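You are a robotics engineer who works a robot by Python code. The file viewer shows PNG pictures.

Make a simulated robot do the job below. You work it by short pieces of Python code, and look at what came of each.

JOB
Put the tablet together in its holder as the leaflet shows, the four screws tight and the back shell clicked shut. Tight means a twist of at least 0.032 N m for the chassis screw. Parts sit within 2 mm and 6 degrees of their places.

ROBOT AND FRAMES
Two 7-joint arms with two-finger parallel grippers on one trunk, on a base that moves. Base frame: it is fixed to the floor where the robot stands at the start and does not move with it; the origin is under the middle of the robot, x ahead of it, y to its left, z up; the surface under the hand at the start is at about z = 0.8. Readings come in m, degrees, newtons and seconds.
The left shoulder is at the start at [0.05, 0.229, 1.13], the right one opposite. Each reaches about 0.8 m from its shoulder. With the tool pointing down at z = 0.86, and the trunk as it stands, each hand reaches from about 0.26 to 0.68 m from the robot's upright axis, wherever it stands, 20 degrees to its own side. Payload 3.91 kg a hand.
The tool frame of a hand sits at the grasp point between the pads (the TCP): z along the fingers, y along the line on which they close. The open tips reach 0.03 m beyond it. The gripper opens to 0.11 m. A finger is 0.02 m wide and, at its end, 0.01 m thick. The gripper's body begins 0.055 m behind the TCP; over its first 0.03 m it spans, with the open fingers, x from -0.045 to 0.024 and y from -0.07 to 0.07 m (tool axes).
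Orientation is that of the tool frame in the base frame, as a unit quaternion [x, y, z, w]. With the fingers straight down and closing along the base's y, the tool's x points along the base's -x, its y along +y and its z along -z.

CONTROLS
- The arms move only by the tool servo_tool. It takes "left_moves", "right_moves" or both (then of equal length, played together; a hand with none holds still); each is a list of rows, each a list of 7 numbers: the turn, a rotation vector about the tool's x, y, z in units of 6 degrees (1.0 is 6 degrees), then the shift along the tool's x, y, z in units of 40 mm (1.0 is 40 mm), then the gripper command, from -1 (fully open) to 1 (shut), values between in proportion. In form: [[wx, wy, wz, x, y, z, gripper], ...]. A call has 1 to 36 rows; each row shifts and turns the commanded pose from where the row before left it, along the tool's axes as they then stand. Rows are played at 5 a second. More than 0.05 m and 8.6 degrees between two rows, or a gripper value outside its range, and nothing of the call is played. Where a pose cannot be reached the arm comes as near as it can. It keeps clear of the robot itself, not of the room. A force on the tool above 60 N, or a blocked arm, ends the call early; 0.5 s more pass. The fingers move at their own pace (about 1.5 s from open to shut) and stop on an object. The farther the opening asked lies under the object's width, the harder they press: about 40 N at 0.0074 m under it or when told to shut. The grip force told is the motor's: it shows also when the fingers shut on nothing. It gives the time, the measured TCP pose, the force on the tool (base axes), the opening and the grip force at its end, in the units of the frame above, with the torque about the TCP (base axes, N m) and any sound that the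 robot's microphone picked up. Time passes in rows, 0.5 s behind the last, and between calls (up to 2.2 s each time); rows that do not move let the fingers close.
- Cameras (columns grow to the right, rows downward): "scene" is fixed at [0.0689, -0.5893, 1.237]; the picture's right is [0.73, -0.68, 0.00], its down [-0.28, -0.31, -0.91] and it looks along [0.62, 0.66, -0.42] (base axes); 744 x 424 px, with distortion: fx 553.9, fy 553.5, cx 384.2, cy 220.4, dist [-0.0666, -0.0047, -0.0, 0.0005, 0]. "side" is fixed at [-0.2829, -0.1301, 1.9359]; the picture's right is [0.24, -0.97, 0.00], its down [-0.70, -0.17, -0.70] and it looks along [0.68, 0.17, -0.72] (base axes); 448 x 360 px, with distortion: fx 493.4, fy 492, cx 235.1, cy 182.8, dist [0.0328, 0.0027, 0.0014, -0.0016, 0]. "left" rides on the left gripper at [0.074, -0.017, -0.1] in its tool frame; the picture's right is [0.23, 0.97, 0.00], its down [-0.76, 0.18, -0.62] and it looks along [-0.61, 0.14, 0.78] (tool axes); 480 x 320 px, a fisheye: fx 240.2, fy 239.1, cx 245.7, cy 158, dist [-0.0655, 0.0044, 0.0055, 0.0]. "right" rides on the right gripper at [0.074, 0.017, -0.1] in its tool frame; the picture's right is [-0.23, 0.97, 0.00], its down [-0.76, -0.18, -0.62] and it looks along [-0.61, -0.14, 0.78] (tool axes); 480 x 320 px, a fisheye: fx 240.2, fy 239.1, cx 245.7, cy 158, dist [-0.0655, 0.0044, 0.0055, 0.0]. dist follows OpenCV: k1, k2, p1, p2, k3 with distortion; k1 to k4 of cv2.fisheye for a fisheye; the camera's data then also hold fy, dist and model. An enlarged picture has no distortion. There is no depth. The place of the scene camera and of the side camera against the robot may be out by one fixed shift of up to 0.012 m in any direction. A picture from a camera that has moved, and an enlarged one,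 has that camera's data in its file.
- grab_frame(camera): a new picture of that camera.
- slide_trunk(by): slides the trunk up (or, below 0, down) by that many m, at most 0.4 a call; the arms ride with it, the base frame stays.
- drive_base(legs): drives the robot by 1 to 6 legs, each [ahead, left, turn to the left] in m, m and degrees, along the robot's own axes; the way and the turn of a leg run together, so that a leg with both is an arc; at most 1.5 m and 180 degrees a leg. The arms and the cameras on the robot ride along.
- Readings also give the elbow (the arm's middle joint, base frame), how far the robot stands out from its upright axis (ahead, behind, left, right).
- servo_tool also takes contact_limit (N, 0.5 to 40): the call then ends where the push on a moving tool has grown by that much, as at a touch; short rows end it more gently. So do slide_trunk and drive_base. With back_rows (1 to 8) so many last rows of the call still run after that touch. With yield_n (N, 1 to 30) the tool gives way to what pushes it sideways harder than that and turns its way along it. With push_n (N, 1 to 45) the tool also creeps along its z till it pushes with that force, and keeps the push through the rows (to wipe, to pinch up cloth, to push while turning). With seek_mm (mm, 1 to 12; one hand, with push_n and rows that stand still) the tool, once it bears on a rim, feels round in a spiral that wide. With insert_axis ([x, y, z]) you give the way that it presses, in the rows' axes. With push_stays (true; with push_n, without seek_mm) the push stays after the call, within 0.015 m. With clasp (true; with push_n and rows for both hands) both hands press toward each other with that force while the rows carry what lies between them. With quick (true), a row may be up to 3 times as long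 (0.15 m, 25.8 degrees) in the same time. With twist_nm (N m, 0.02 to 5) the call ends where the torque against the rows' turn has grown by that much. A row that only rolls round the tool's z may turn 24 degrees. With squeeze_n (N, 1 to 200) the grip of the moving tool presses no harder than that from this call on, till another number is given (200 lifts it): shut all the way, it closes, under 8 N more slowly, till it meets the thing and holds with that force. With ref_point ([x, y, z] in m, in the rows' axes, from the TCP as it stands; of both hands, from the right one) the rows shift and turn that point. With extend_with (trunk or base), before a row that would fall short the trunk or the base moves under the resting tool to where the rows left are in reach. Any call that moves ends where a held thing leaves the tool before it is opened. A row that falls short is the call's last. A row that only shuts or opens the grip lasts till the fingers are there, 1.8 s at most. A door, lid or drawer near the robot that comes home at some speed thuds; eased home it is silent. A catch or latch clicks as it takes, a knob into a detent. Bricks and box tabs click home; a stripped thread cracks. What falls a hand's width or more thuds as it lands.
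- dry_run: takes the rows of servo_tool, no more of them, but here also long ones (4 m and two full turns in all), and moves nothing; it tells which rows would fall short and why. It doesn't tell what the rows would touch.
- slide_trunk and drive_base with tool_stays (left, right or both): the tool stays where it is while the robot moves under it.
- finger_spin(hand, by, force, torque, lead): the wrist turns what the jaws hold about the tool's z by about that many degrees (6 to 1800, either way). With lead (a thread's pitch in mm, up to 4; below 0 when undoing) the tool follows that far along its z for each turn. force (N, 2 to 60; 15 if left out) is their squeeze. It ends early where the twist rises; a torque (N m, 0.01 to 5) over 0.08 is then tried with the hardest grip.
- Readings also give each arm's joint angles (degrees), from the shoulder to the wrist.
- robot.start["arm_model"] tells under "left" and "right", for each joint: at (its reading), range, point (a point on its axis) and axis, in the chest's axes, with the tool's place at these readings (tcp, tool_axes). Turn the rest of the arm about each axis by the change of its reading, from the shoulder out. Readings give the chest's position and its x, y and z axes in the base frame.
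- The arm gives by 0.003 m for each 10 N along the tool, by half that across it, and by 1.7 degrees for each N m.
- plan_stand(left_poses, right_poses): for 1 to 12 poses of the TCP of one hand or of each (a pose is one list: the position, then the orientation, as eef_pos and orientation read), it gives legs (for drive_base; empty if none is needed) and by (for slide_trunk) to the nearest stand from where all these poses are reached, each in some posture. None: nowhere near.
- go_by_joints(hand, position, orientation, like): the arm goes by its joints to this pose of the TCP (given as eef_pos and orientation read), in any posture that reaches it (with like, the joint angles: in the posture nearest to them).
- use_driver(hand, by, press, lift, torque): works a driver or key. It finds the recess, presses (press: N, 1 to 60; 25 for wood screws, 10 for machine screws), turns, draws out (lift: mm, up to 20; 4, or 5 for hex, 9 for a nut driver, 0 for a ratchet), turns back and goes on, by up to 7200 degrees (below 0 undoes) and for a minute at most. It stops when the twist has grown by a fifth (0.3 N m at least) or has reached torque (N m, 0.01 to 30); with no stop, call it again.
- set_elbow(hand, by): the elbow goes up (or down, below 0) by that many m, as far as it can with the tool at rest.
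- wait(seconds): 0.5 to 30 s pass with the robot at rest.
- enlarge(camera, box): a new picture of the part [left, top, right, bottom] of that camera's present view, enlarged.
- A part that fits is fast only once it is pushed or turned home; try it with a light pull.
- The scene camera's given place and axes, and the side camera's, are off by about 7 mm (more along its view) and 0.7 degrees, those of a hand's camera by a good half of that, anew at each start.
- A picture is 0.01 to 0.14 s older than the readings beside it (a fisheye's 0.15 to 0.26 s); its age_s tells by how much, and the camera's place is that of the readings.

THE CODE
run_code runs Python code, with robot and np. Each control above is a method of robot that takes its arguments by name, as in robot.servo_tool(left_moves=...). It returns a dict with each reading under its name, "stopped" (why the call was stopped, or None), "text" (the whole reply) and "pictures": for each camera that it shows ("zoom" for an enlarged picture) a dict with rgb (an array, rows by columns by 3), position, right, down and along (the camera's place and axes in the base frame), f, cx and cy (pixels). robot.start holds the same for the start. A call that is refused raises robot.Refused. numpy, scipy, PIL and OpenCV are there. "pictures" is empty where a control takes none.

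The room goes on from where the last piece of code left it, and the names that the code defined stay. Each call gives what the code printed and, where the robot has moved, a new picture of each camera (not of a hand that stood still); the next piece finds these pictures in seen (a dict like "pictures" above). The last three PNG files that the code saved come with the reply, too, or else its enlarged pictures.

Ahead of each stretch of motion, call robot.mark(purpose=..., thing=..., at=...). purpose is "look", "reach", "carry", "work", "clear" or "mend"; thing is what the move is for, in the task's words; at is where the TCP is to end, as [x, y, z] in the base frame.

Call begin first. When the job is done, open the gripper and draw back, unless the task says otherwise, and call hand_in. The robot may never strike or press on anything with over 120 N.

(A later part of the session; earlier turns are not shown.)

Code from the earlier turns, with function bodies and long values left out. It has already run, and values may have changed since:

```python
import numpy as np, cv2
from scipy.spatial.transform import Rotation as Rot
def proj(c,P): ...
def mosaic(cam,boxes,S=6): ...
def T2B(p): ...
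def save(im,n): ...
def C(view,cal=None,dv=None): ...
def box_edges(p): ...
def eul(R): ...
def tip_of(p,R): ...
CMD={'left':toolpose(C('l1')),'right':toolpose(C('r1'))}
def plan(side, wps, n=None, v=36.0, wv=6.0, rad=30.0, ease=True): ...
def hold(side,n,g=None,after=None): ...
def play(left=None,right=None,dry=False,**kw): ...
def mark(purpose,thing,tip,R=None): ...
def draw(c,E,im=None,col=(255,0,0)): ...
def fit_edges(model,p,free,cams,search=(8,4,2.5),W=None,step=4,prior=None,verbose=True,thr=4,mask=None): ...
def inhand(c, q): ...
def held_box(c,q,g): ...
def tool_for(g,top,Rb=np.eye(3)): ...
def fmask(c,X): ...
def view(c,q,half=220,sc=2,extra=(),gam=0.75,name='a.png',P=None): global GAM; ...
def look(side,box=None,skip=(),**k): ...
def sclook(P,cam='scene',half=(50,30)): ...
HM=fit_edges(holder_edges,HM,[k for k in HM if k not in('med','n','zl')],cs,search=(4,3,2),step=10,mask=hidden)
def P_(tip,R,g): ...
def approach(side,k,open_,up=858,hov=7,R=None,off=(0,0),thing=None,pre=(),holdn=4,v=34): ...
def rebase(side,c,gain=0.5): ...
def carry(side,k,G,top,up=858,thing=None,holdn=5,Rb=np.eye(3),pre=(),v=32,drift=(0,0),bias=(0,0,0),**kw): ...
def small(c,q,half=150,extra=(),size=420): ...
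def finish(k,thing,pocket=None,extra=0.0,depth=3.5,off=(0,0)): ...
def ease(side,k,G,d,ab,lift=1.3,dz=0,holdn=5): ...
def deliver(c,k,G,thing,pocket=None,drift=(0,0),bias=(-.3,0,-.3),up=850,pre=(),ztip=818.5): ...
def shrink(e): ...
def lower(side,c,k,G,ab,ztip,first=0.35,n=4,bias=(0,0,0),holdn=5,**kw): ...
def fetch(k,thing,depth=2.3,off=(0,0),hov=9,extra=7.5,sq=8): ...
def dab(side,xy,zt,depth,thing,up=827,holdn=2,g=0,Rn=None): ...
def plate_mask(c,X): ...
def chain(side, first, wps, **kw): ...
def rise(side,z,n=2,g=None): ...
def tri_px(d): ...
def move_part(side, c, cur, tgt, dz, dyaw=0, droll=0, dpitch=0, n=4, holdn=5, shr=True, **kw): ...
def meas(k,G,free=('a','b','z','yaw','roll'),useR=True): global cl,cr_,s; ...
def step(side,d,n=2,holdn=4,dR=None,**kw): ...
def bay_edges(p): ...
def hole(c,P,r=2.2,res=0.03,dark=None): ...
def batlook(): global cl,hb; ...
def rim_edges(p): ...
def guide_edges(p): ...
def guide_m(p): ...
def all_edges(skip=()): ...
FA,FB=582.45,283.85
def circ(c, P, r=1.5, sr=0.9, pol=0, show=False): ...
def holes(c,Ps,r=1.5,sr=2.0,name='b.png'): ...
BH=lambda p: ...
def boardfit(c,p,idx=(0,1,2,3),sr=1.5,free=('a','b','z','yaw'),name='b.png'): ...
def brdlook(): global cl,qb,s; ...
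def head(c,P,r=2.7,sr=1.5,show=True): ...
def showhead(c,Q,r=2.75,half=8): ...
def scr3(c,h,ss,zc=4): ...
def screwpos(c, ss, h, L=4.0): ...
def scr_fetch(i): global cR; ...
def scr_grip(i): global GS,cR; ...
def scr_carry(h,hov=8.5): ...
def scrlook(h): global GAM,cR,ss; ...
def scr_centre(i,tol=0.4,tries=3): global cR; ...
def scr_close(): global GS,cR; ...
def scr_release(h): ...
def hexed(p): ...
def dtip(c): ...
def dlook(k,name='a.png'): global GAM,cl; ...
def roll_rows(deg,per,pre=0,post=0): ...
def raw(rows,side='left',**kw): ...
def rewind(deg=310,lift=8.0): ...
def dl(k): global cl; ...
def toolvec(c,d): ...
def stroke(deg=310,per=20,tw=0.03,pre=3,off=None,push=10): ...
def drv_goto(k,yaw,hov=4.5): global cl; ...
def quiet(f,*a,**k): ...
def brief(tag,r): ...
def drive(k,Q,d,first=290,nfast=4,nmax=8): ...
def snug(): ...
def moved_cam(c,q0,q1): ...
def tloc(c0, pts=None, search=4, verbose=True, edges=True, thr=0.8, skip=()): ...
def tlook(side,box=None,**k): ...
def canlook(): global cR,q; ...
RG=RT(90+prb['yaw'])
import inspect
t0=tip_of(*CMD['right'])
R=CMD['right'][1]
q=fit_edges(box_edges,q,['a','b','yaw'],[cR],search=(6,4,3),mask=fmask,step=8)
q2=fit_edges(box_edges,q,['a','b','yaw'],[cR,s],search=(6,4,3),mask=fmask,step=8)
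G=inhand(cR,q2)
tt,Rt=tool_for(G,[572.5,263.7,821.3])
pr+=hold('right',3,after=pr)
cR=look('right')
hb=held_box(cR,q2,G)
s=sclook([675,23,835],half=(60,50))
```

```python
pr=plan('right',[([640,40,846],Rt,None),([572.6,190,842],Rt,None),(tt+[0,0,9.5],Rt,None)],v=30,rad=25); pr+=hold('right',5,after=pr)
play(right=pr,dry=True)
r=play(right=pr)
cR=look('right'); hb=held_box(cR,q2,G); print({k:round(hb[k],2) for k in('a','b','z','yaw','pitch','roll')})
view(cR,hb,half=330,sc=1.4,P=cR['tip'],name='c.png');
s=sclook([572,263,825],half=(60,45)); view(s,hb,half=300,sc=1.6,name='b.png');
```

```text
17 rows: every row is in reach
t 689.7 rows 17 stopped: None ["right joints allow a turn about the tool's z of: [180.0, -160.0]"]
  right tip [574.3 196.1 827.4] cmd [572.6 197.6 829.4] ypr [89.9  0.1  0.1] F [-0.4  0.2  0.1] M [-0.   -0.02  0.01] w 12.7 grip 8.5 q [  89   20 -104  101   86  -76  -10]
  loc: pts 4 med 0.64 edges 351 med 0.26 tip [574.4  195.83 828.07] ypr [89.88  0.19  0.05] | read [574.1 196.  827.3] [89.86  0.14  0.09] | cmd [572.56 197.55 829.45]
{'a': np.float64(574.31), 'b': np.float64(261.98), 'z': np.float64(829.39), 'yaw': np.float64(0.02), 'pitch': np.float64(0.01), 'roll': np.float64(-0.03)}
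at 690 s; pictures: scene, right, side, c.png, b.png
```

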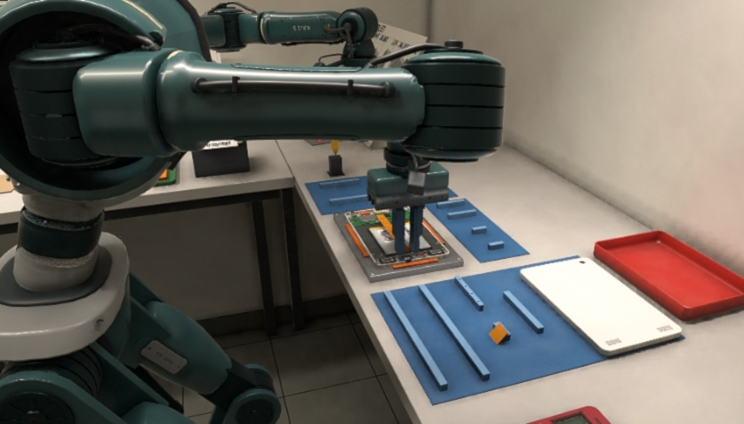

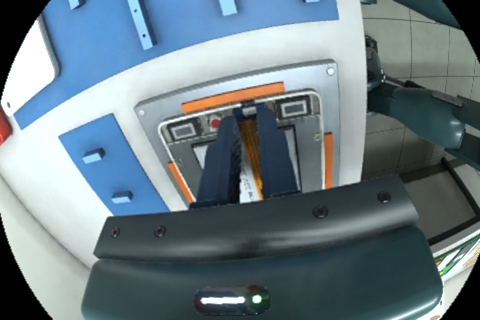

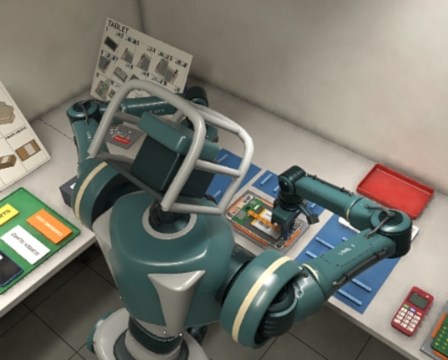

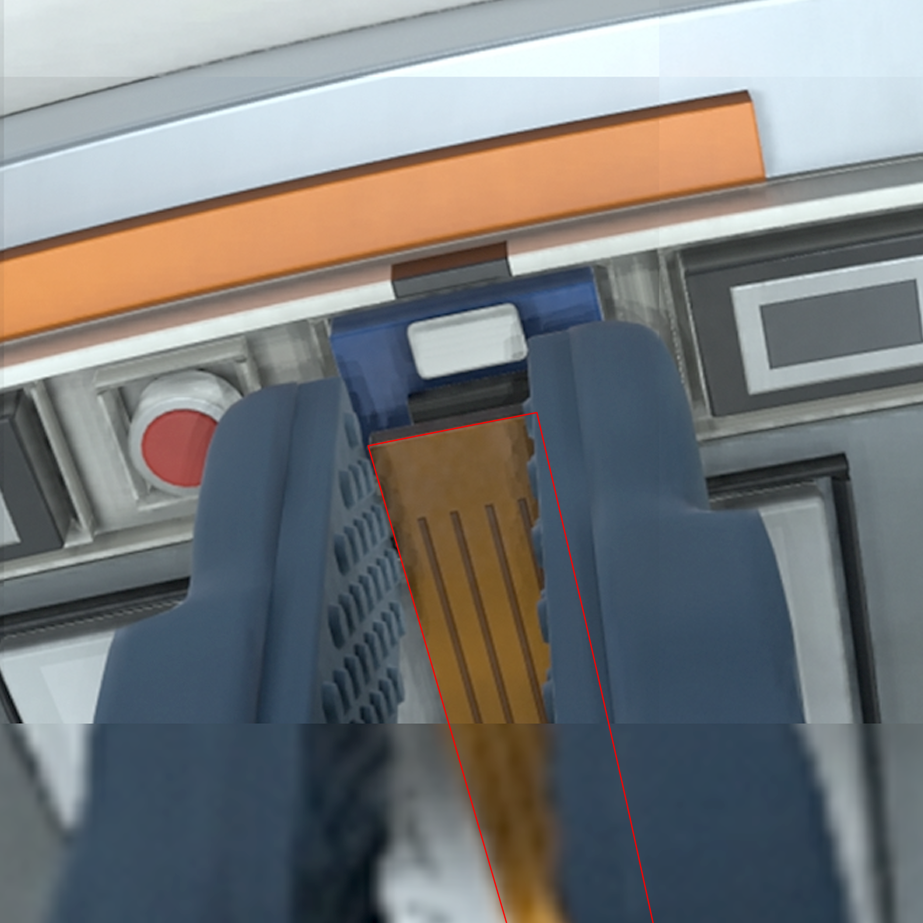

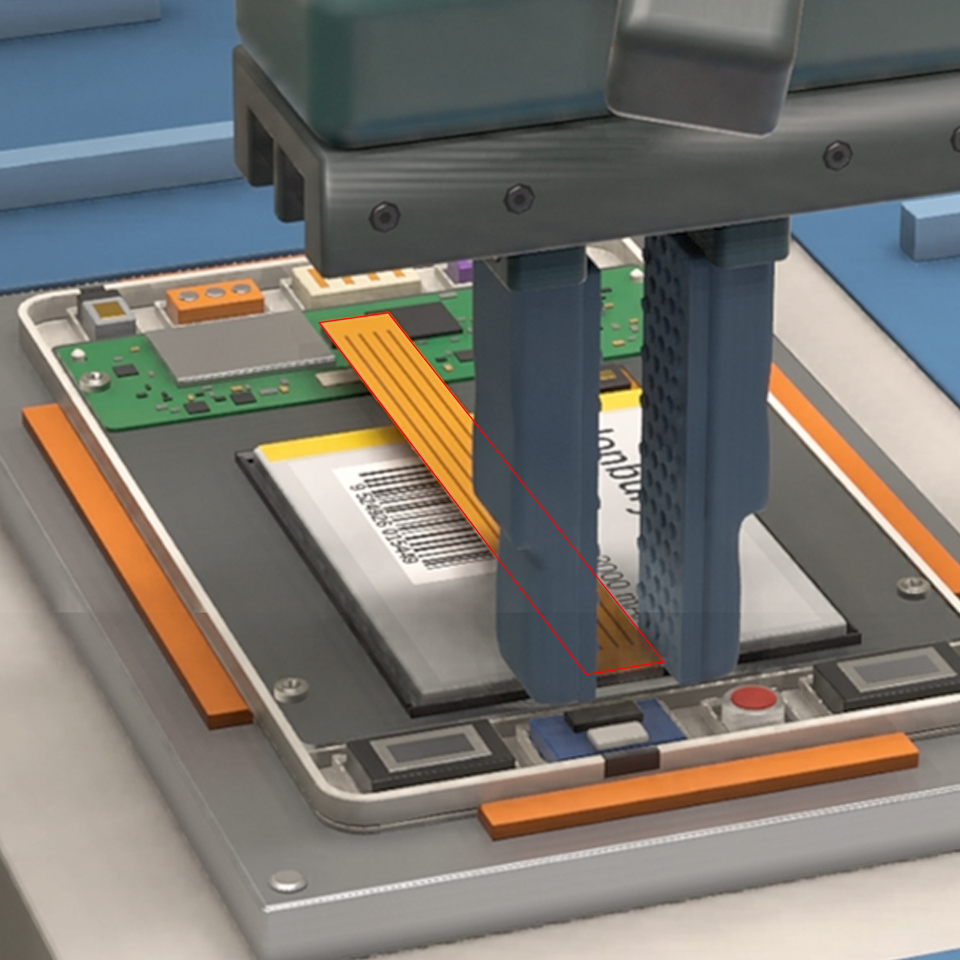

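```python
kb=dict(a=572.5,b=197.3,z=819.3,la=12,lb=5,h=1.5,yaw=0,pitch=0,roll=0)
kw_=dict(a=572.5,b=330.0,z=819.1,la=12,lb=5,h=.5,yaw=0,pitch=0,roll=0)
cl=tlook('left'); 
im=np.vstack([np.hstack([small(cR,kb,120,size=480),small(s,kb,60,size=480)]),np.hstack([small(cl,kw_,90,extra=[box_edges(hb)],size=480),small(s,kw_,60,extra=[box_edges(hb)],size=480)])]); save(im,'a.png')
```

```text
  tloc: pts 37 med 0.44 edges 290 med 0.38 tip [600.44 540.26 904.5 ] ypr [-0.14  0.25 -0.25] | read [602.  540.2 903.6] | cmd [600. 540. 905.]
at 690 s; pictures: a.png
```

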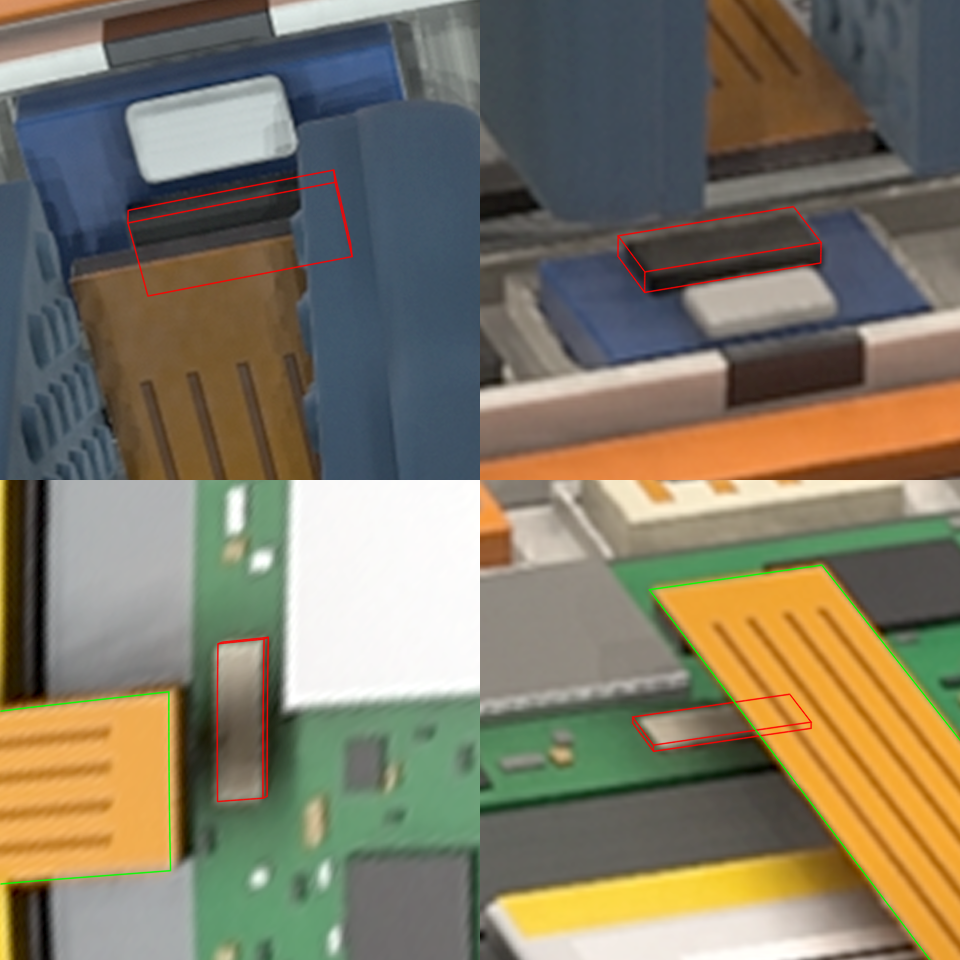

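```python
kb=fit_edges(box_edges,kb,['a','b','z'],[cR,s],search=(5,3,2),mask=fmask,step=4,prior=dict(z=.5))
f=fit_edges(box_edges,hb,['a','b','z','yaw','roll'],[cR,s,cl],search=(5,3,2),mask=fmask,step=6,prior=dict(z=.3,roll=.2))
TRB=np.array([(kb['a']+572.5)/2,(kb['b']+330)/2]); print(TRB)
r=move_part('right',cR,[f['a'],f['b']],TRB,-5.0)
cR=look('right'); hb=held_box(cR,q2,G); print({k:round(hb[k],2) for k in('a','b','z','yaw','pitch','roll')})
s=sclook([572,263,825],half=(60,45)); cl=tlook('left')
f=fit_edges(box_edges,hb,['a','b','z','yaw','roll'],[cR,s,cl],search=(5,3,2),mask=fmask,step=6,prior=dict(z=.3,roll=.2))
im=np.vstack([np.hstack([small(cR,kb,120,extra=[box_edges(f)],size=480),small(s,kb,60,extra=[box_edges(f)],size=480)]),np.hstack([small(cl,kw_,90,extra=[box_edges(f)],size=480),small(s,kw_,60,extra=[box_edges(f)],size=480)])]); save(im,'a.png')
```

```text
{'a': 572.51, 'b': 197.03, 'z': 819.11, 'med': 0.52, 'n': 72}
{'a': 574.4, 'b': 262.47, 'z': 828.85, 'yaw': 0.08, 'roll': 0.27, 'med': 0.4, 'n': 126}
[572.5052 263.5127]
t 691.6 rows 9 stopped: None ["right joints allow a turn about the tool's z of: [180.0, -160.0]"]
  right tip [572.  197.4 824.2] cmd [573.2 196.5 823.1] ypr [89.9  0.1  0.1] F [-0.3 -0.3  0.7] M [ 0.   -0.03  0.02] w 12.7 grip 8.4 q [  89   20 -105  101   86  -76   -9]
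  loc: pts 4 med 0.67 edges 344 med 0.26 tip [571.17 198.43 823.98] ypr [89.88  0.17  0.03] | read [571.7 198.3 823.4] [89.85  0.12  0.06] | cmd [573.25 196.46 823.07]
{'a': np.float64(571.08), 'b': np.float64(264.58), 'z': np.float64(825.32), 'yaw': np.float64(0.02), 'pitch': np.float64(-0.01), 'roll': np.float64(-0.01)}
  tloc: pts 36 med 0.52 edges 290 med 0.36 tip [600.49 540.19 904.44] ypr [-0.14  0.27 -0.26] | read [602.  540.1 903.7] | cmd [600. 540. 905.]
{'a': 571.21, 'b': 265.06, 'z': 824.76, 'yaw': 0.06, 'roll': 0.25, 'med': 0.44, 'n': 130}
at 692 s; pictures: scene, right, side, a.png
```

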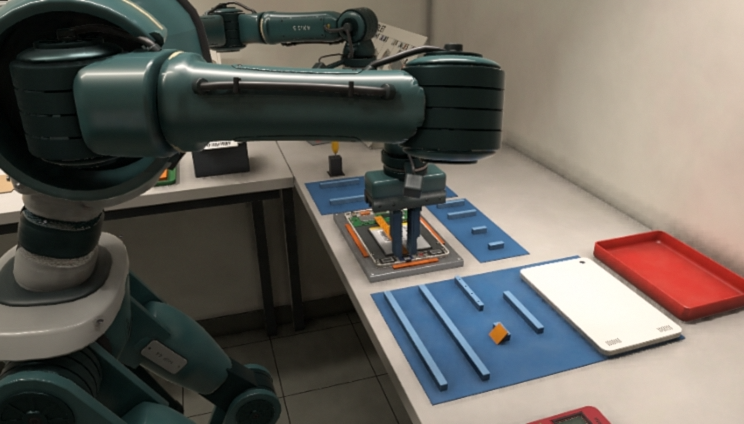

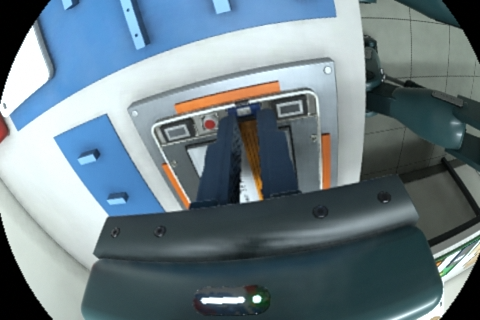

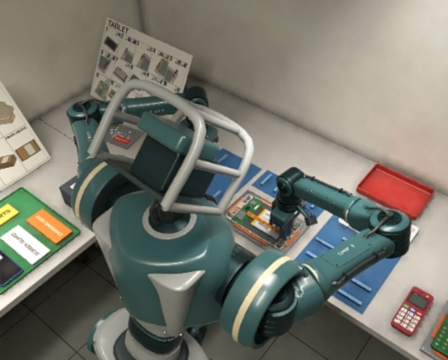

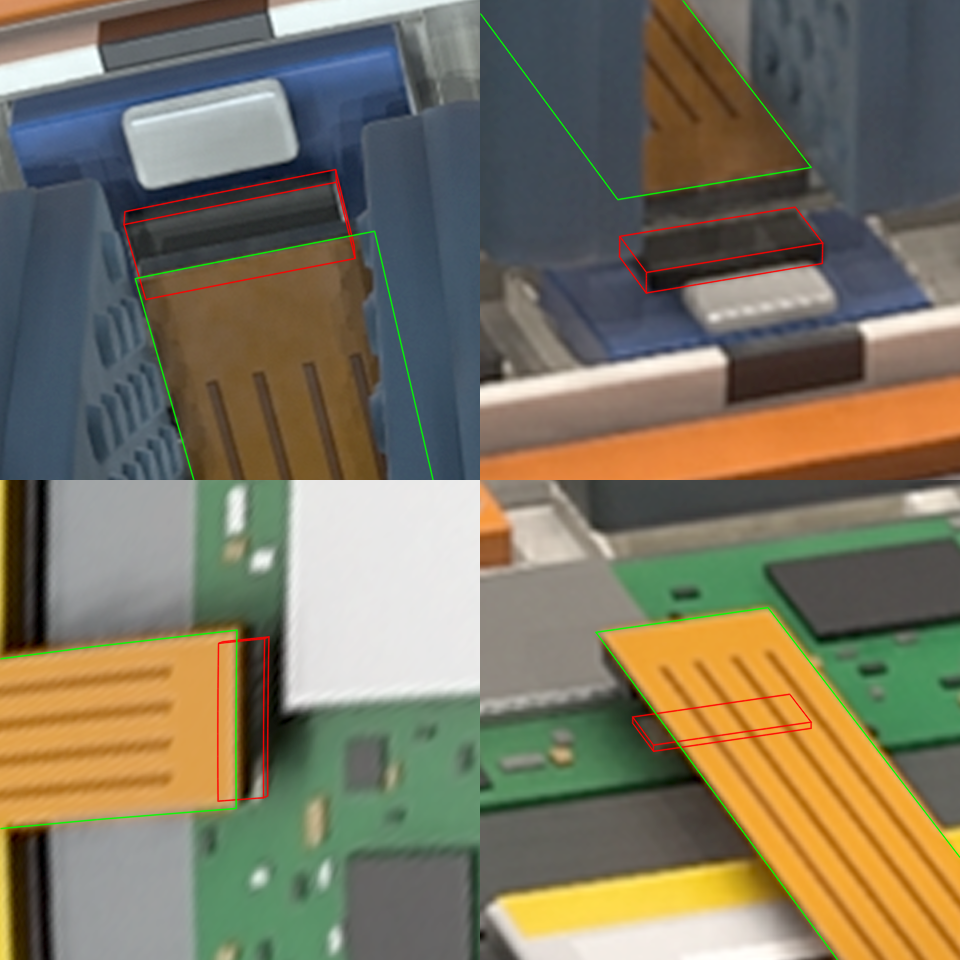

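```python
r=step('right',[1.0,-0.95,-2.3],n=3,holdn=5)
def rmeas():
    global cR,s,cl,hb,f
    cR=look('right'); hb=held_box(cR,q2,G); print({k:round(float(hb[k]),2) for k in('a','b','z','yaw','pitch','roll')})
    s=sclook([572,263,825],half=(60,45)); cl=tlook('left')
    f=fit_edges(box_edges,hb,['a','b','z','yaw','roll'],[cR,s,cl],search=(5,3,2),mask=fmask,step=6,prior=dict(z=.3,roll=.2))
    im=np.vstack([np.hstack([small(cR,kb,120,extra=[box_edges(f)],size=480),small(s,kb,60,extra=[box_edges(f)],size=480)]),np.hstack([small(cl,kw_,90,extra=[box_edges(f)],size=480),small(s,kw_,60,extra=[box_edges(f)],size=480)])]); save(im,'a.png')
rmeas()
```

```text
t 693.6 rows 8 stopped: None ["right joints allow a turn about the tool's z of: [180.0, -160.0]"]
  right tip [572.2 197.  821.5] cmd [574.2 195.5 820.8] ypr [89.9  0.1  0.1] F [ 0.2 -0.4  0.2] M [0.01 0.03 0.02] w 12.7 grip 8.5 q [  88   20 -105  101   86  -75   -9]
  loc: pts 4 med 0.78 edges 349 med 0.45 tip [572.14 196.64 822.4 ] ypr [89.86  0.17  0.12] | read [572.  196.8 821.2] [89.89  0.07  0.1 ] | cmd [574.25 195.51 820.77]
{'a': 572.08, 'b': 262.79, 'z': 823.74, 'yaw': -0.0, 'pitch': 0.08, 'roll': -0.01}
  tloc: pts 34 med 0.44 edges 290 med 0.43 tip [600.58 540.06 904.37] ypr [-0.09  0.29 -0.29] | read [602.  540.2 903.7] | cmd [600. 540. 905.]
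{'a': 572.42, 'b': 263.12, 'z': 823.56, 'yaw': -0.16, 'roll': 0.42, 'med': 0.2, 'n': 131}
at 694 s; pictures: scene, side, a.png
```

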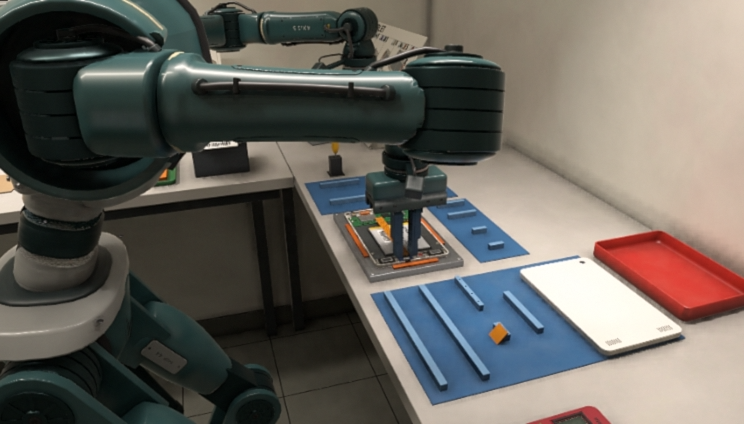

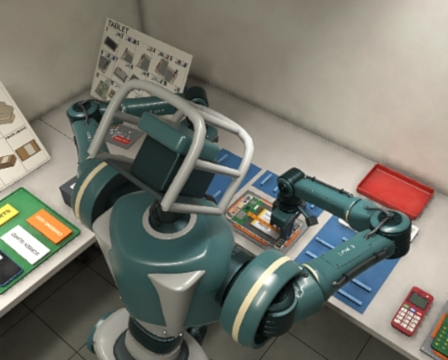

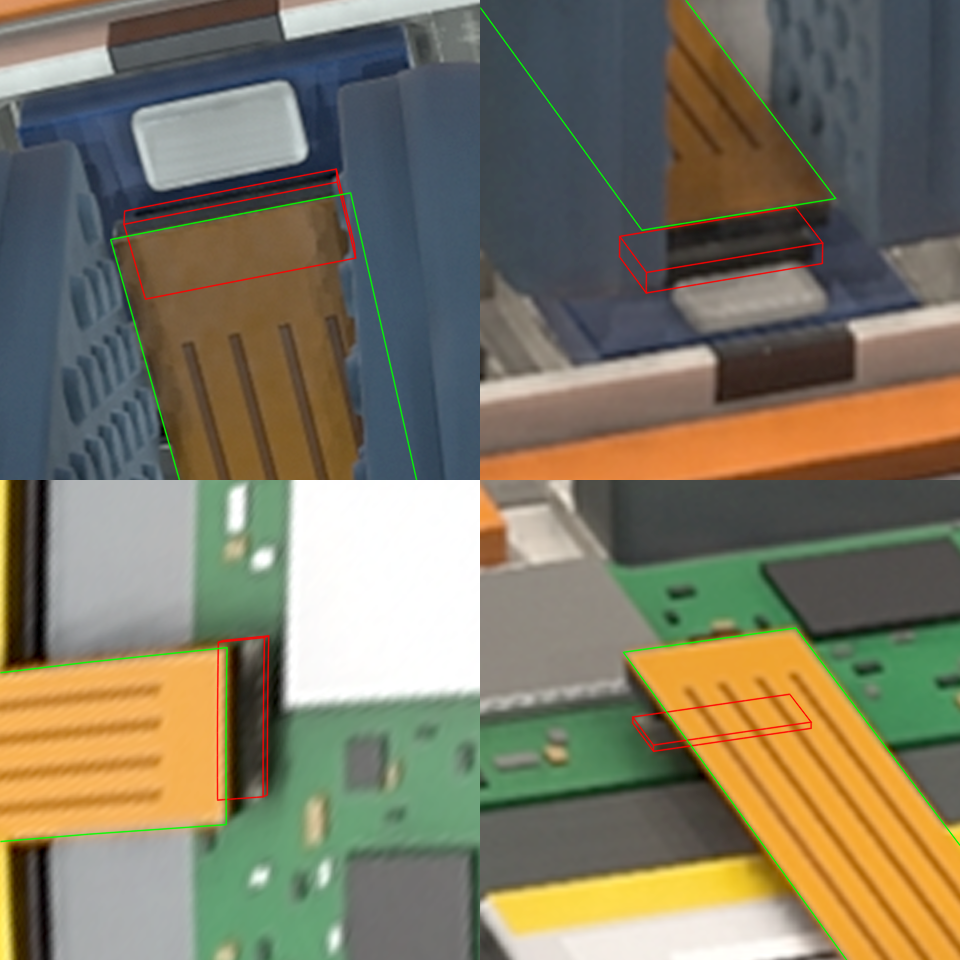

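```python
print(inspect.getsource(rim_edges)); print(HM)
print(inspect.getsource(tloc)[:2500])
im=np.hstack([small(s,None,140,size=640) if False else view(s,f,150,2.2,P=[572,200,819],name=None)[:640,:640],view(cR,f,300,1.1,P=[572,200,819],extra=[rim_edges(HM)],name=None)[:640,:640]]); save(im,'a.png')
```

```text
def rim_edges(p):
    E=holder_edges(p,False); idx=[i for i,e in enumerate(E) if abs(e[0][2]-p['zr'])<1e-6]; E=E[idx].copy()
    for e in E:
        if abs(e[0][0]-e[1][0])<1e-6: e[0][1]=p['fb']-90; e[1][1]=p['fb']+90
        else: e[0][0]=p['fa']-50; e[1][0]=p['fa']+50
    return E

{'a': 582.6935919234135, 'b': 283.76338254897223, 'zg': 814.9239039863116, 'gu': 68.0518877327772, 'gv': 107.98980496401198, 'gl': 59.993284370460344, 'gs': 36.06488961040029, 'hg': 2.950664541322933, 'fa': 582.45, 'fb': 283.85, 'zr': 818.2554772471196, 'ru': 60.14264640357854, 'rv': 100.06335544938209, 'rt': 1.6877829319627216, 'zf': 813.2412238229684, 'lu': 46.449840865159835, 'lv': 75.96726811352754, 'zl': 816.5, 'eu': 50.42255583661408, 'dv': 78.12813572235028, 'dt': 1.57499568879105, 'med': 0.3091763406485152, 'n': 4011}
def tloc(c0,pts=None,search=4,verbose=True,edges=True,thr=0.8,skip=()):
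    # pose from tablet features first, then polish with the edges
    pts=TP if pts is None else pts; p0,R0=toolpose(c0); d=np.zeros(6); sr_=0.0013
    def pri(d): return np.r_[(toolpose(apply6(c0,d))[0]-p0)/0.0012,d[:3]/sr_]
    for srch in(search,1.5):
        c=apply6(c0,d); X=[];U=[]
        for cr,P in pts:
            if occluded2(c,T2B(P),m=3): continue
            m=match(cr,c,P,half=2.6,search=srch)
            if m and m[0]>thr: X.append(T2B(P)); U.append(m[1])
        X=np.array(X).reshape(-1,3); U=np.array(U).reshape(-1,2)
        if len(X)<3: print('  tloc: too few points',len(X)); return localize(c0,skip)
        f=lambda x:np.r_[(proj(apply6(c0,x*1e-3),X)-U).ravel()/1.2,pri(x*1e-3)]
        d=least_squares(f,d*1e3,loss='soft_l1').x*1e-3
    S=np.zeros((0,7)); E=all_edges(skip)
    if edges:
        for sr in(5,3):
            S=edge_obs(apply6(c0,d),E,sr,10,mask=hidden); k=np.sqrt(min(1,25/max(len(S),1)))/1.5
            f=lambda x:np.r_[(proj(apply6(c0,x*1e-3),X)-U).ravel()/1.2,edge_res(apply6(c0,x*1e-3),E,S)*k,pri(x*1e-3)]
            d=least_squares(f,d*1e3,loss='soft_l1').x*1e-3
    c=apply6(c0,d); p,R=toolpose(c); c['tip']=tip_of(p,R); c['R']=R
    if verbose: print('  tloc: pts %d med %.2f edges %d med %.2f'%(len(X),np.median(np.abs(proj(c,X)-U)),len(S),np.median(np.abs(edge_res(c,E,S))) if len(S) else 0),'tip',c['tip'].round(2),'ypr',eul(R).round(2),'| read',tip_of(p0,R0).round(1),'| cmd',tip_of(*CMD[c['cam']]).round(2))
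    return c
at 694 s; pictures: a.png
```

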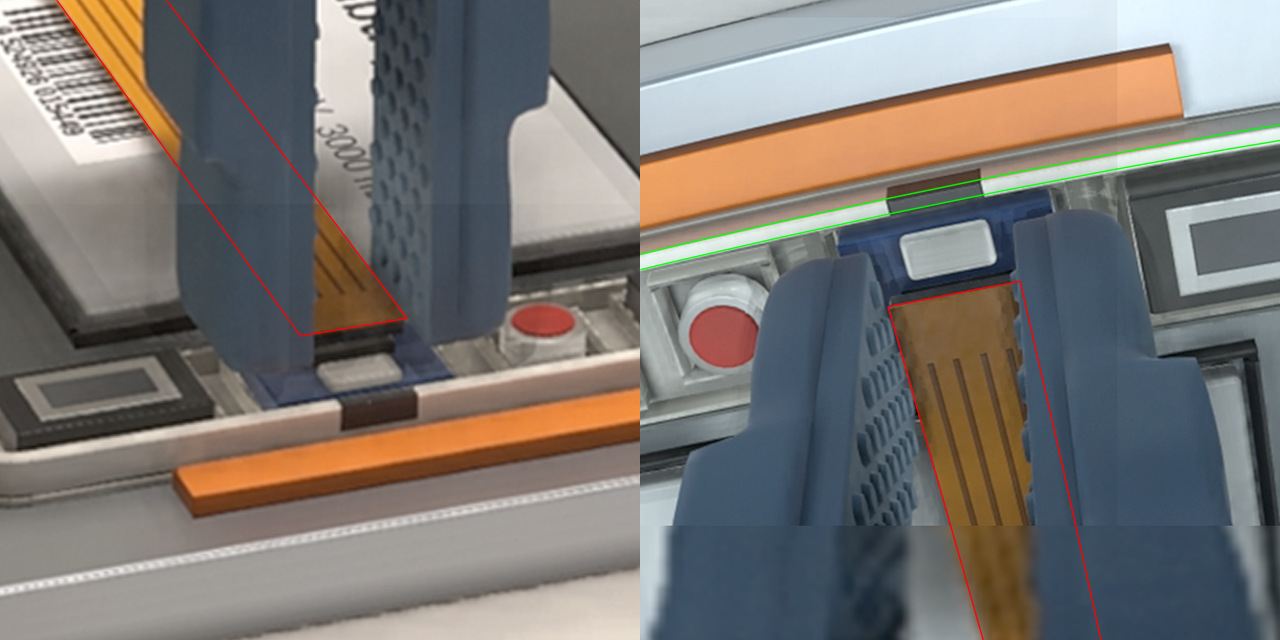

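```python
r=step('right',[0,0.15,-3.0],n=4,holdn=4,contact_limit=5)
rmeas()
```

```text
t 695.4 rows 8 stopped: None ["right joints allow a turn about the tool's z of: [180.0, -160.0]"]
  right tip [572.  196.5 818.7] cmd [574.2 195.7 817.8] ypr [89.9  0.   0. ] F [-1.2  0.1  4.3] M [-0.    0.01  0.01] w 12.7 grip 8.8 q [  88   20 -105  101   86  -75   -9]
  loc: pts 5 med 1.03 edges 330 med 0.37 tip [572.51 196.29 820.36] ypr [89.88  0.12  0.01] | read [572.8 196.4 818.9] [89.93  0.02 -0.03] | cmd [574.25 195.66 817.77]
{'a': 572.43, 'b': 262.44, 'z': 821.75, 'yaw': 0.02, 'pitch': -0.04, 'roll': 0.04}
  tloc: pts 37 med 0.45 edges 290 med 0.43 tip [600.43 540.07 904.45] ypr [-0.09  0.31 -0.29] | read [601.8 540.1 903.7] | cmd [600. 540. 905.]
{'a': 572.57, 'b': 262.56, 'z': 822.82, 'yaw': -0.04, 'roll': 1.18, 'med': 0.2, 'n': 126}
at 695 s; pictures: scene, side, a.png
```

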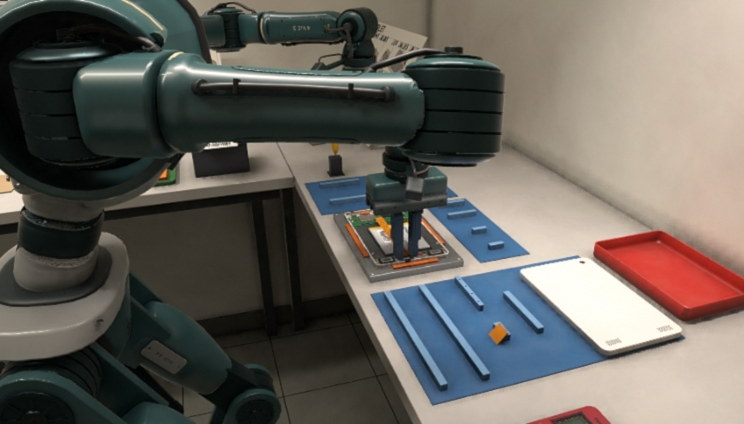

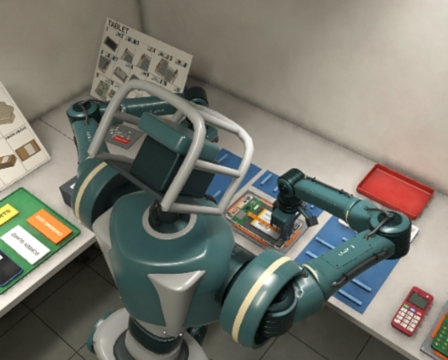

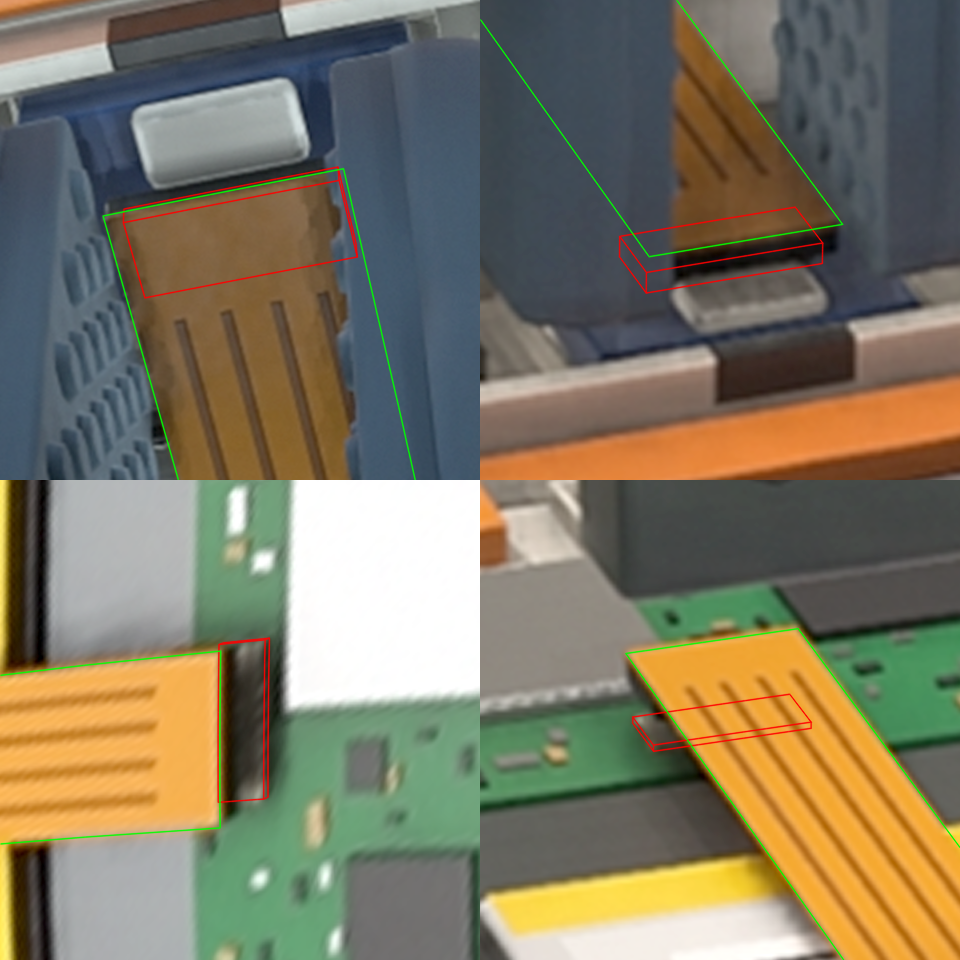

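```python
i1=view(s,None,60,6,P=[570,330,821],gam=.55,name=None)[:720,:720]; i2=view(cl,None,90,4,P=[572,330,821],gam=.55,name=None)[:720,:720]
save(np.hstack([i1,i2]),'a.png')
c=C('sc0'); i1=view(c,None,60,6,P=[675,88,812],gam=.55,name=None)[:720,:720]; i2=view(c,None,60,6,P=[675,-42,812],gam=.55,name=None)[:720,:720]
save(np.hstack([i1,i2]),'b.png')
sd=C(mosaic('side',[[220,180,300,250]])); save(view(sd,f,150,3,P=[572,280,821],gam=.7,name=None),'c.png')
```

```text
at 695 s; pictures: a.png, b.png, c.png
```

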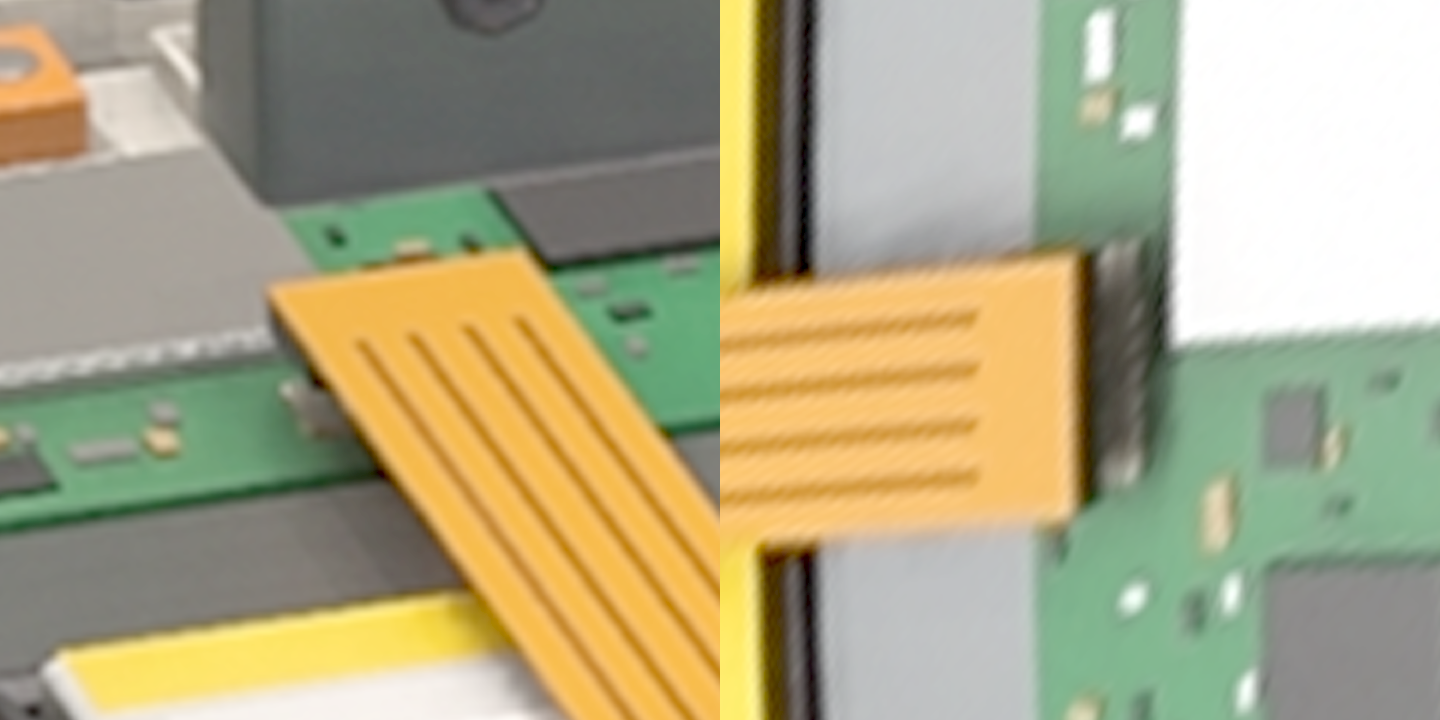

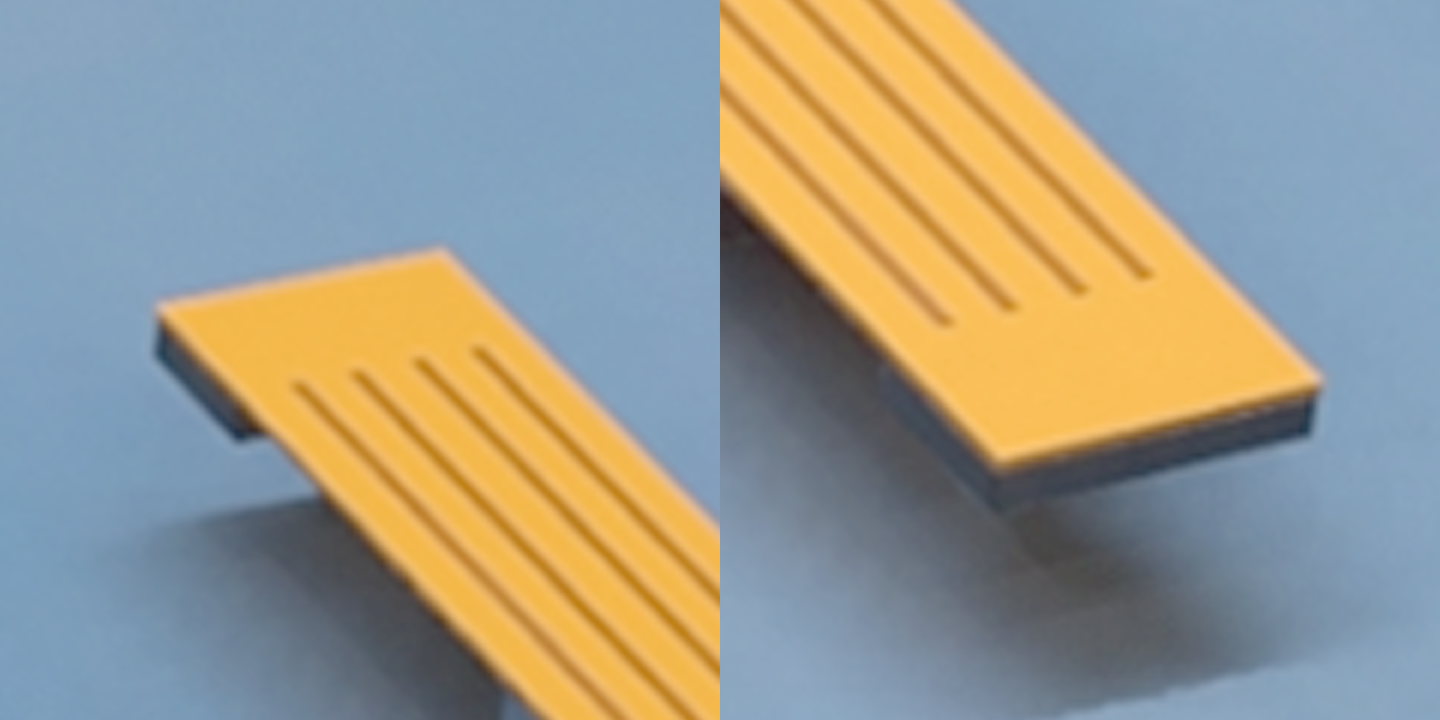

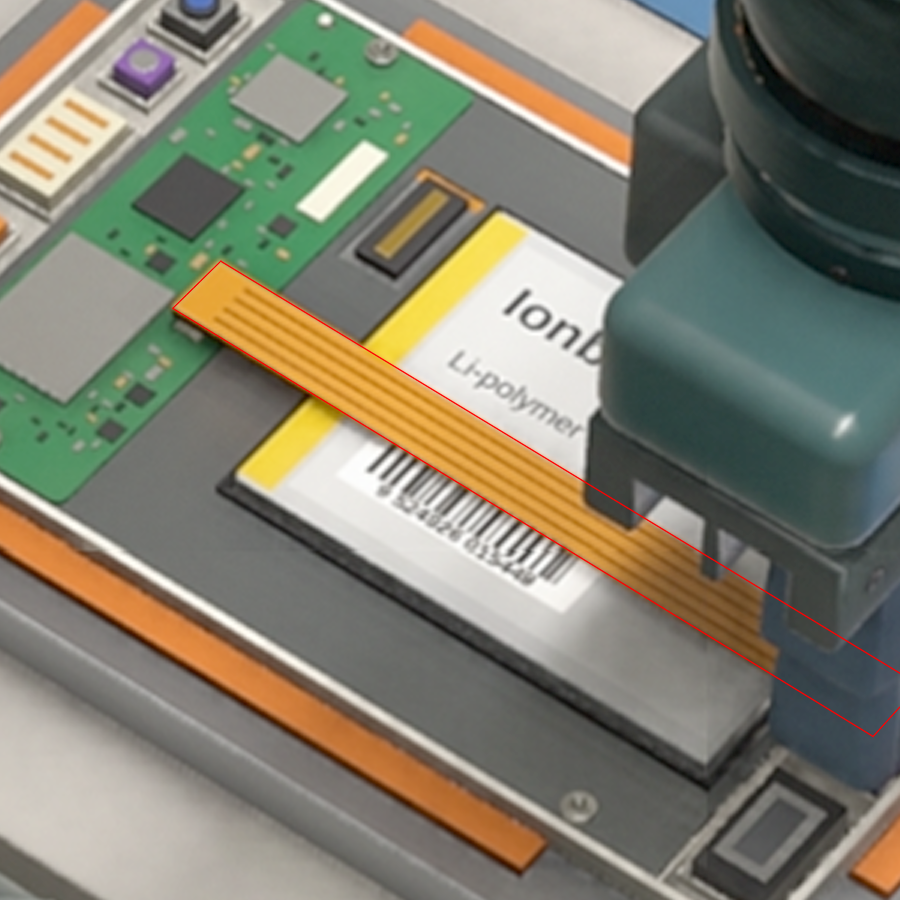

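```python
def frame_edges(p):
    E=rim_edges({**HM,'fa':0.,'fb':0.}).copy(); R=Rot.from_euler('z',p['yaw'],degrees=True).as_matrix(); E=E@R.T; E[:,:2]+=[p['a'],p['b'],0]; return E
sF=sclook([FA,FB,818],half=(68,42))
for nm,cs in(('scene',[sF]),('right',[cR]),('left',[cl]),('all',[sF,cR,cl])):
    print(nm,end=' '); FR=fit_edges(frame_edges,dict(a=FA,b=FB,yaw=0.),['a','b','yaw'],cs,search=(4,3,2),mask=fmask,step=6)
im=draw(sF,frame_edges(FR)); u,v=proj(sF,T2B([FA,FB,818])).astype(int); save(cv2.resize(im[v-220:v+240,u-380:u+380],None,fx=1.7,fy=1.7,interpolation=cv2.INTER_CUBIC),'a.png')
```

```text
scene {'a': 582.51, 'b': 283.98, 'yaw': -0.26, 'med': 0.27, 'n': 315}
right {'a': 582.55, 'b': 284.02, 'yaw': -0.14, 'med': 0.38, 'n': 143}
left {'a': 582.37, 'b': 283.89, 'yaw': 0.02, 'med': 0.16, 'n': 258}
all {'a': 582.42, 'b': 283.98, 'yaw': -0.07, 'med': 0.4, 'n': 712}
at 695 s; pictures: a.png
```

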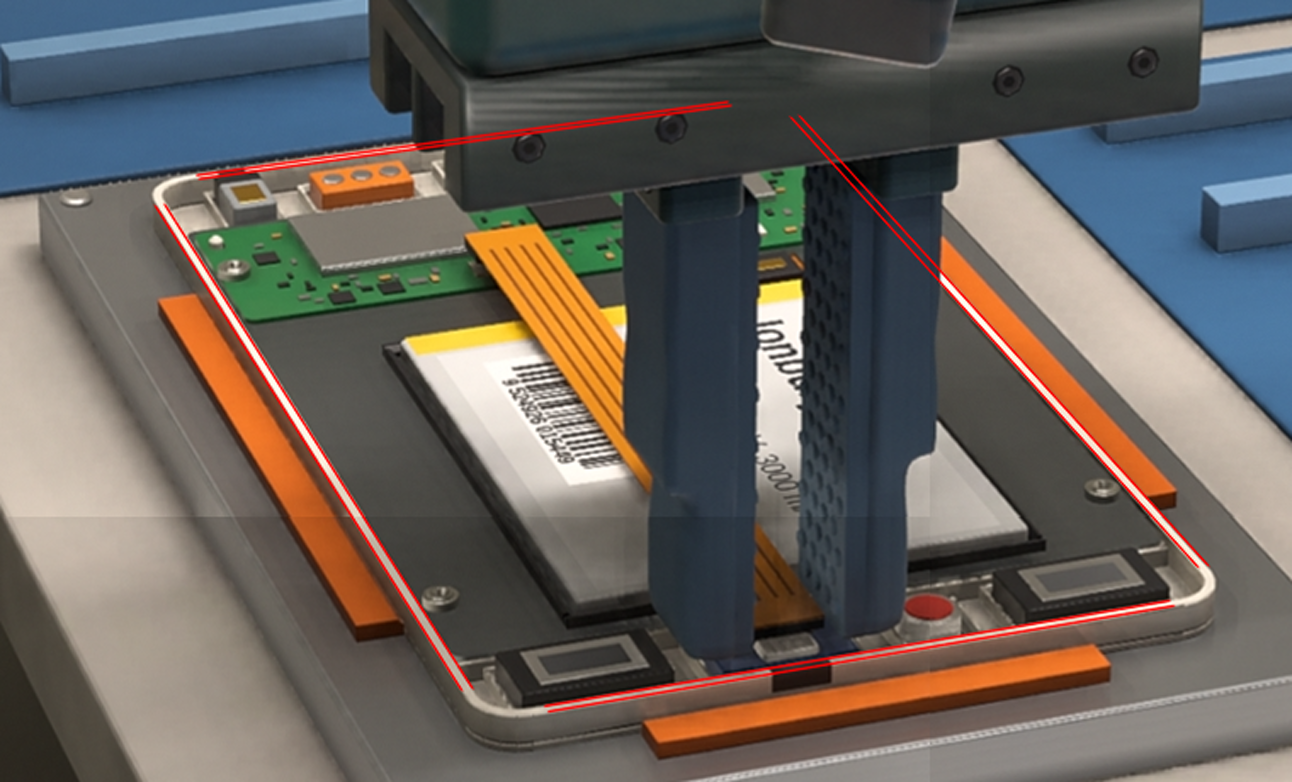

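```python
t0=tip_of(*CMD['right']); R=CMD['right'][1]
pr=[P_(t0+[0,0,1.4],R,0),P_(t0+[0,.2,2.1],R,0),P_(t0+[-.1,.6,2.2],R,0),P_(t0+[-.1,.75,2.2],R,0)]; pr+=hold('right',4,after=pr)
r=play(right=pr); rmeas()
```

```text
t 697.1 rows 8 stopped: None ["right joints allow a turn about the tool's z of: [180.0, -160.0]"]
  right tip [573.  197.8 821.1] cmd [574.1 196.4 820. ] ypr [89.9  0.1  0.1] F [ 1.3 -0.9  1.1] M [0.   0.   0.01] w 12.7 grip 8.6 q [  88   20 -105  101   86  -76   -9]
  loc: pts 4 med 0.73 edges 344 med 0.46 tip [572.71 197.38 820.63] ypr [89.85  0.22  0.08] | read [572.9 197.6 821.1] [89.92  0.15  0.04] | cmd [574.15 196.41 819.97]
{'a': 572.66, 'b': 263.53, 'z': 821.91, 'yaw': -0.01, 'pitch': 0.04, 'roll': -0.06}
  tloc: pts 34 med 0.44 edges 290 med 0.44 tip [600.58 540.03 904.4 ] ypr [-0.1   0.29 -0.29] | read [602.  540.2 903.7] | cmd [600. 540. 905.]
{'a': 572.78, 'b': 263.75, 'z': 823.06, 'yaw': 0.01, 'roll': 1.29, 'med': 0.2, 'n': 118}
at 697 s; pictures: scene, side, a.png
```

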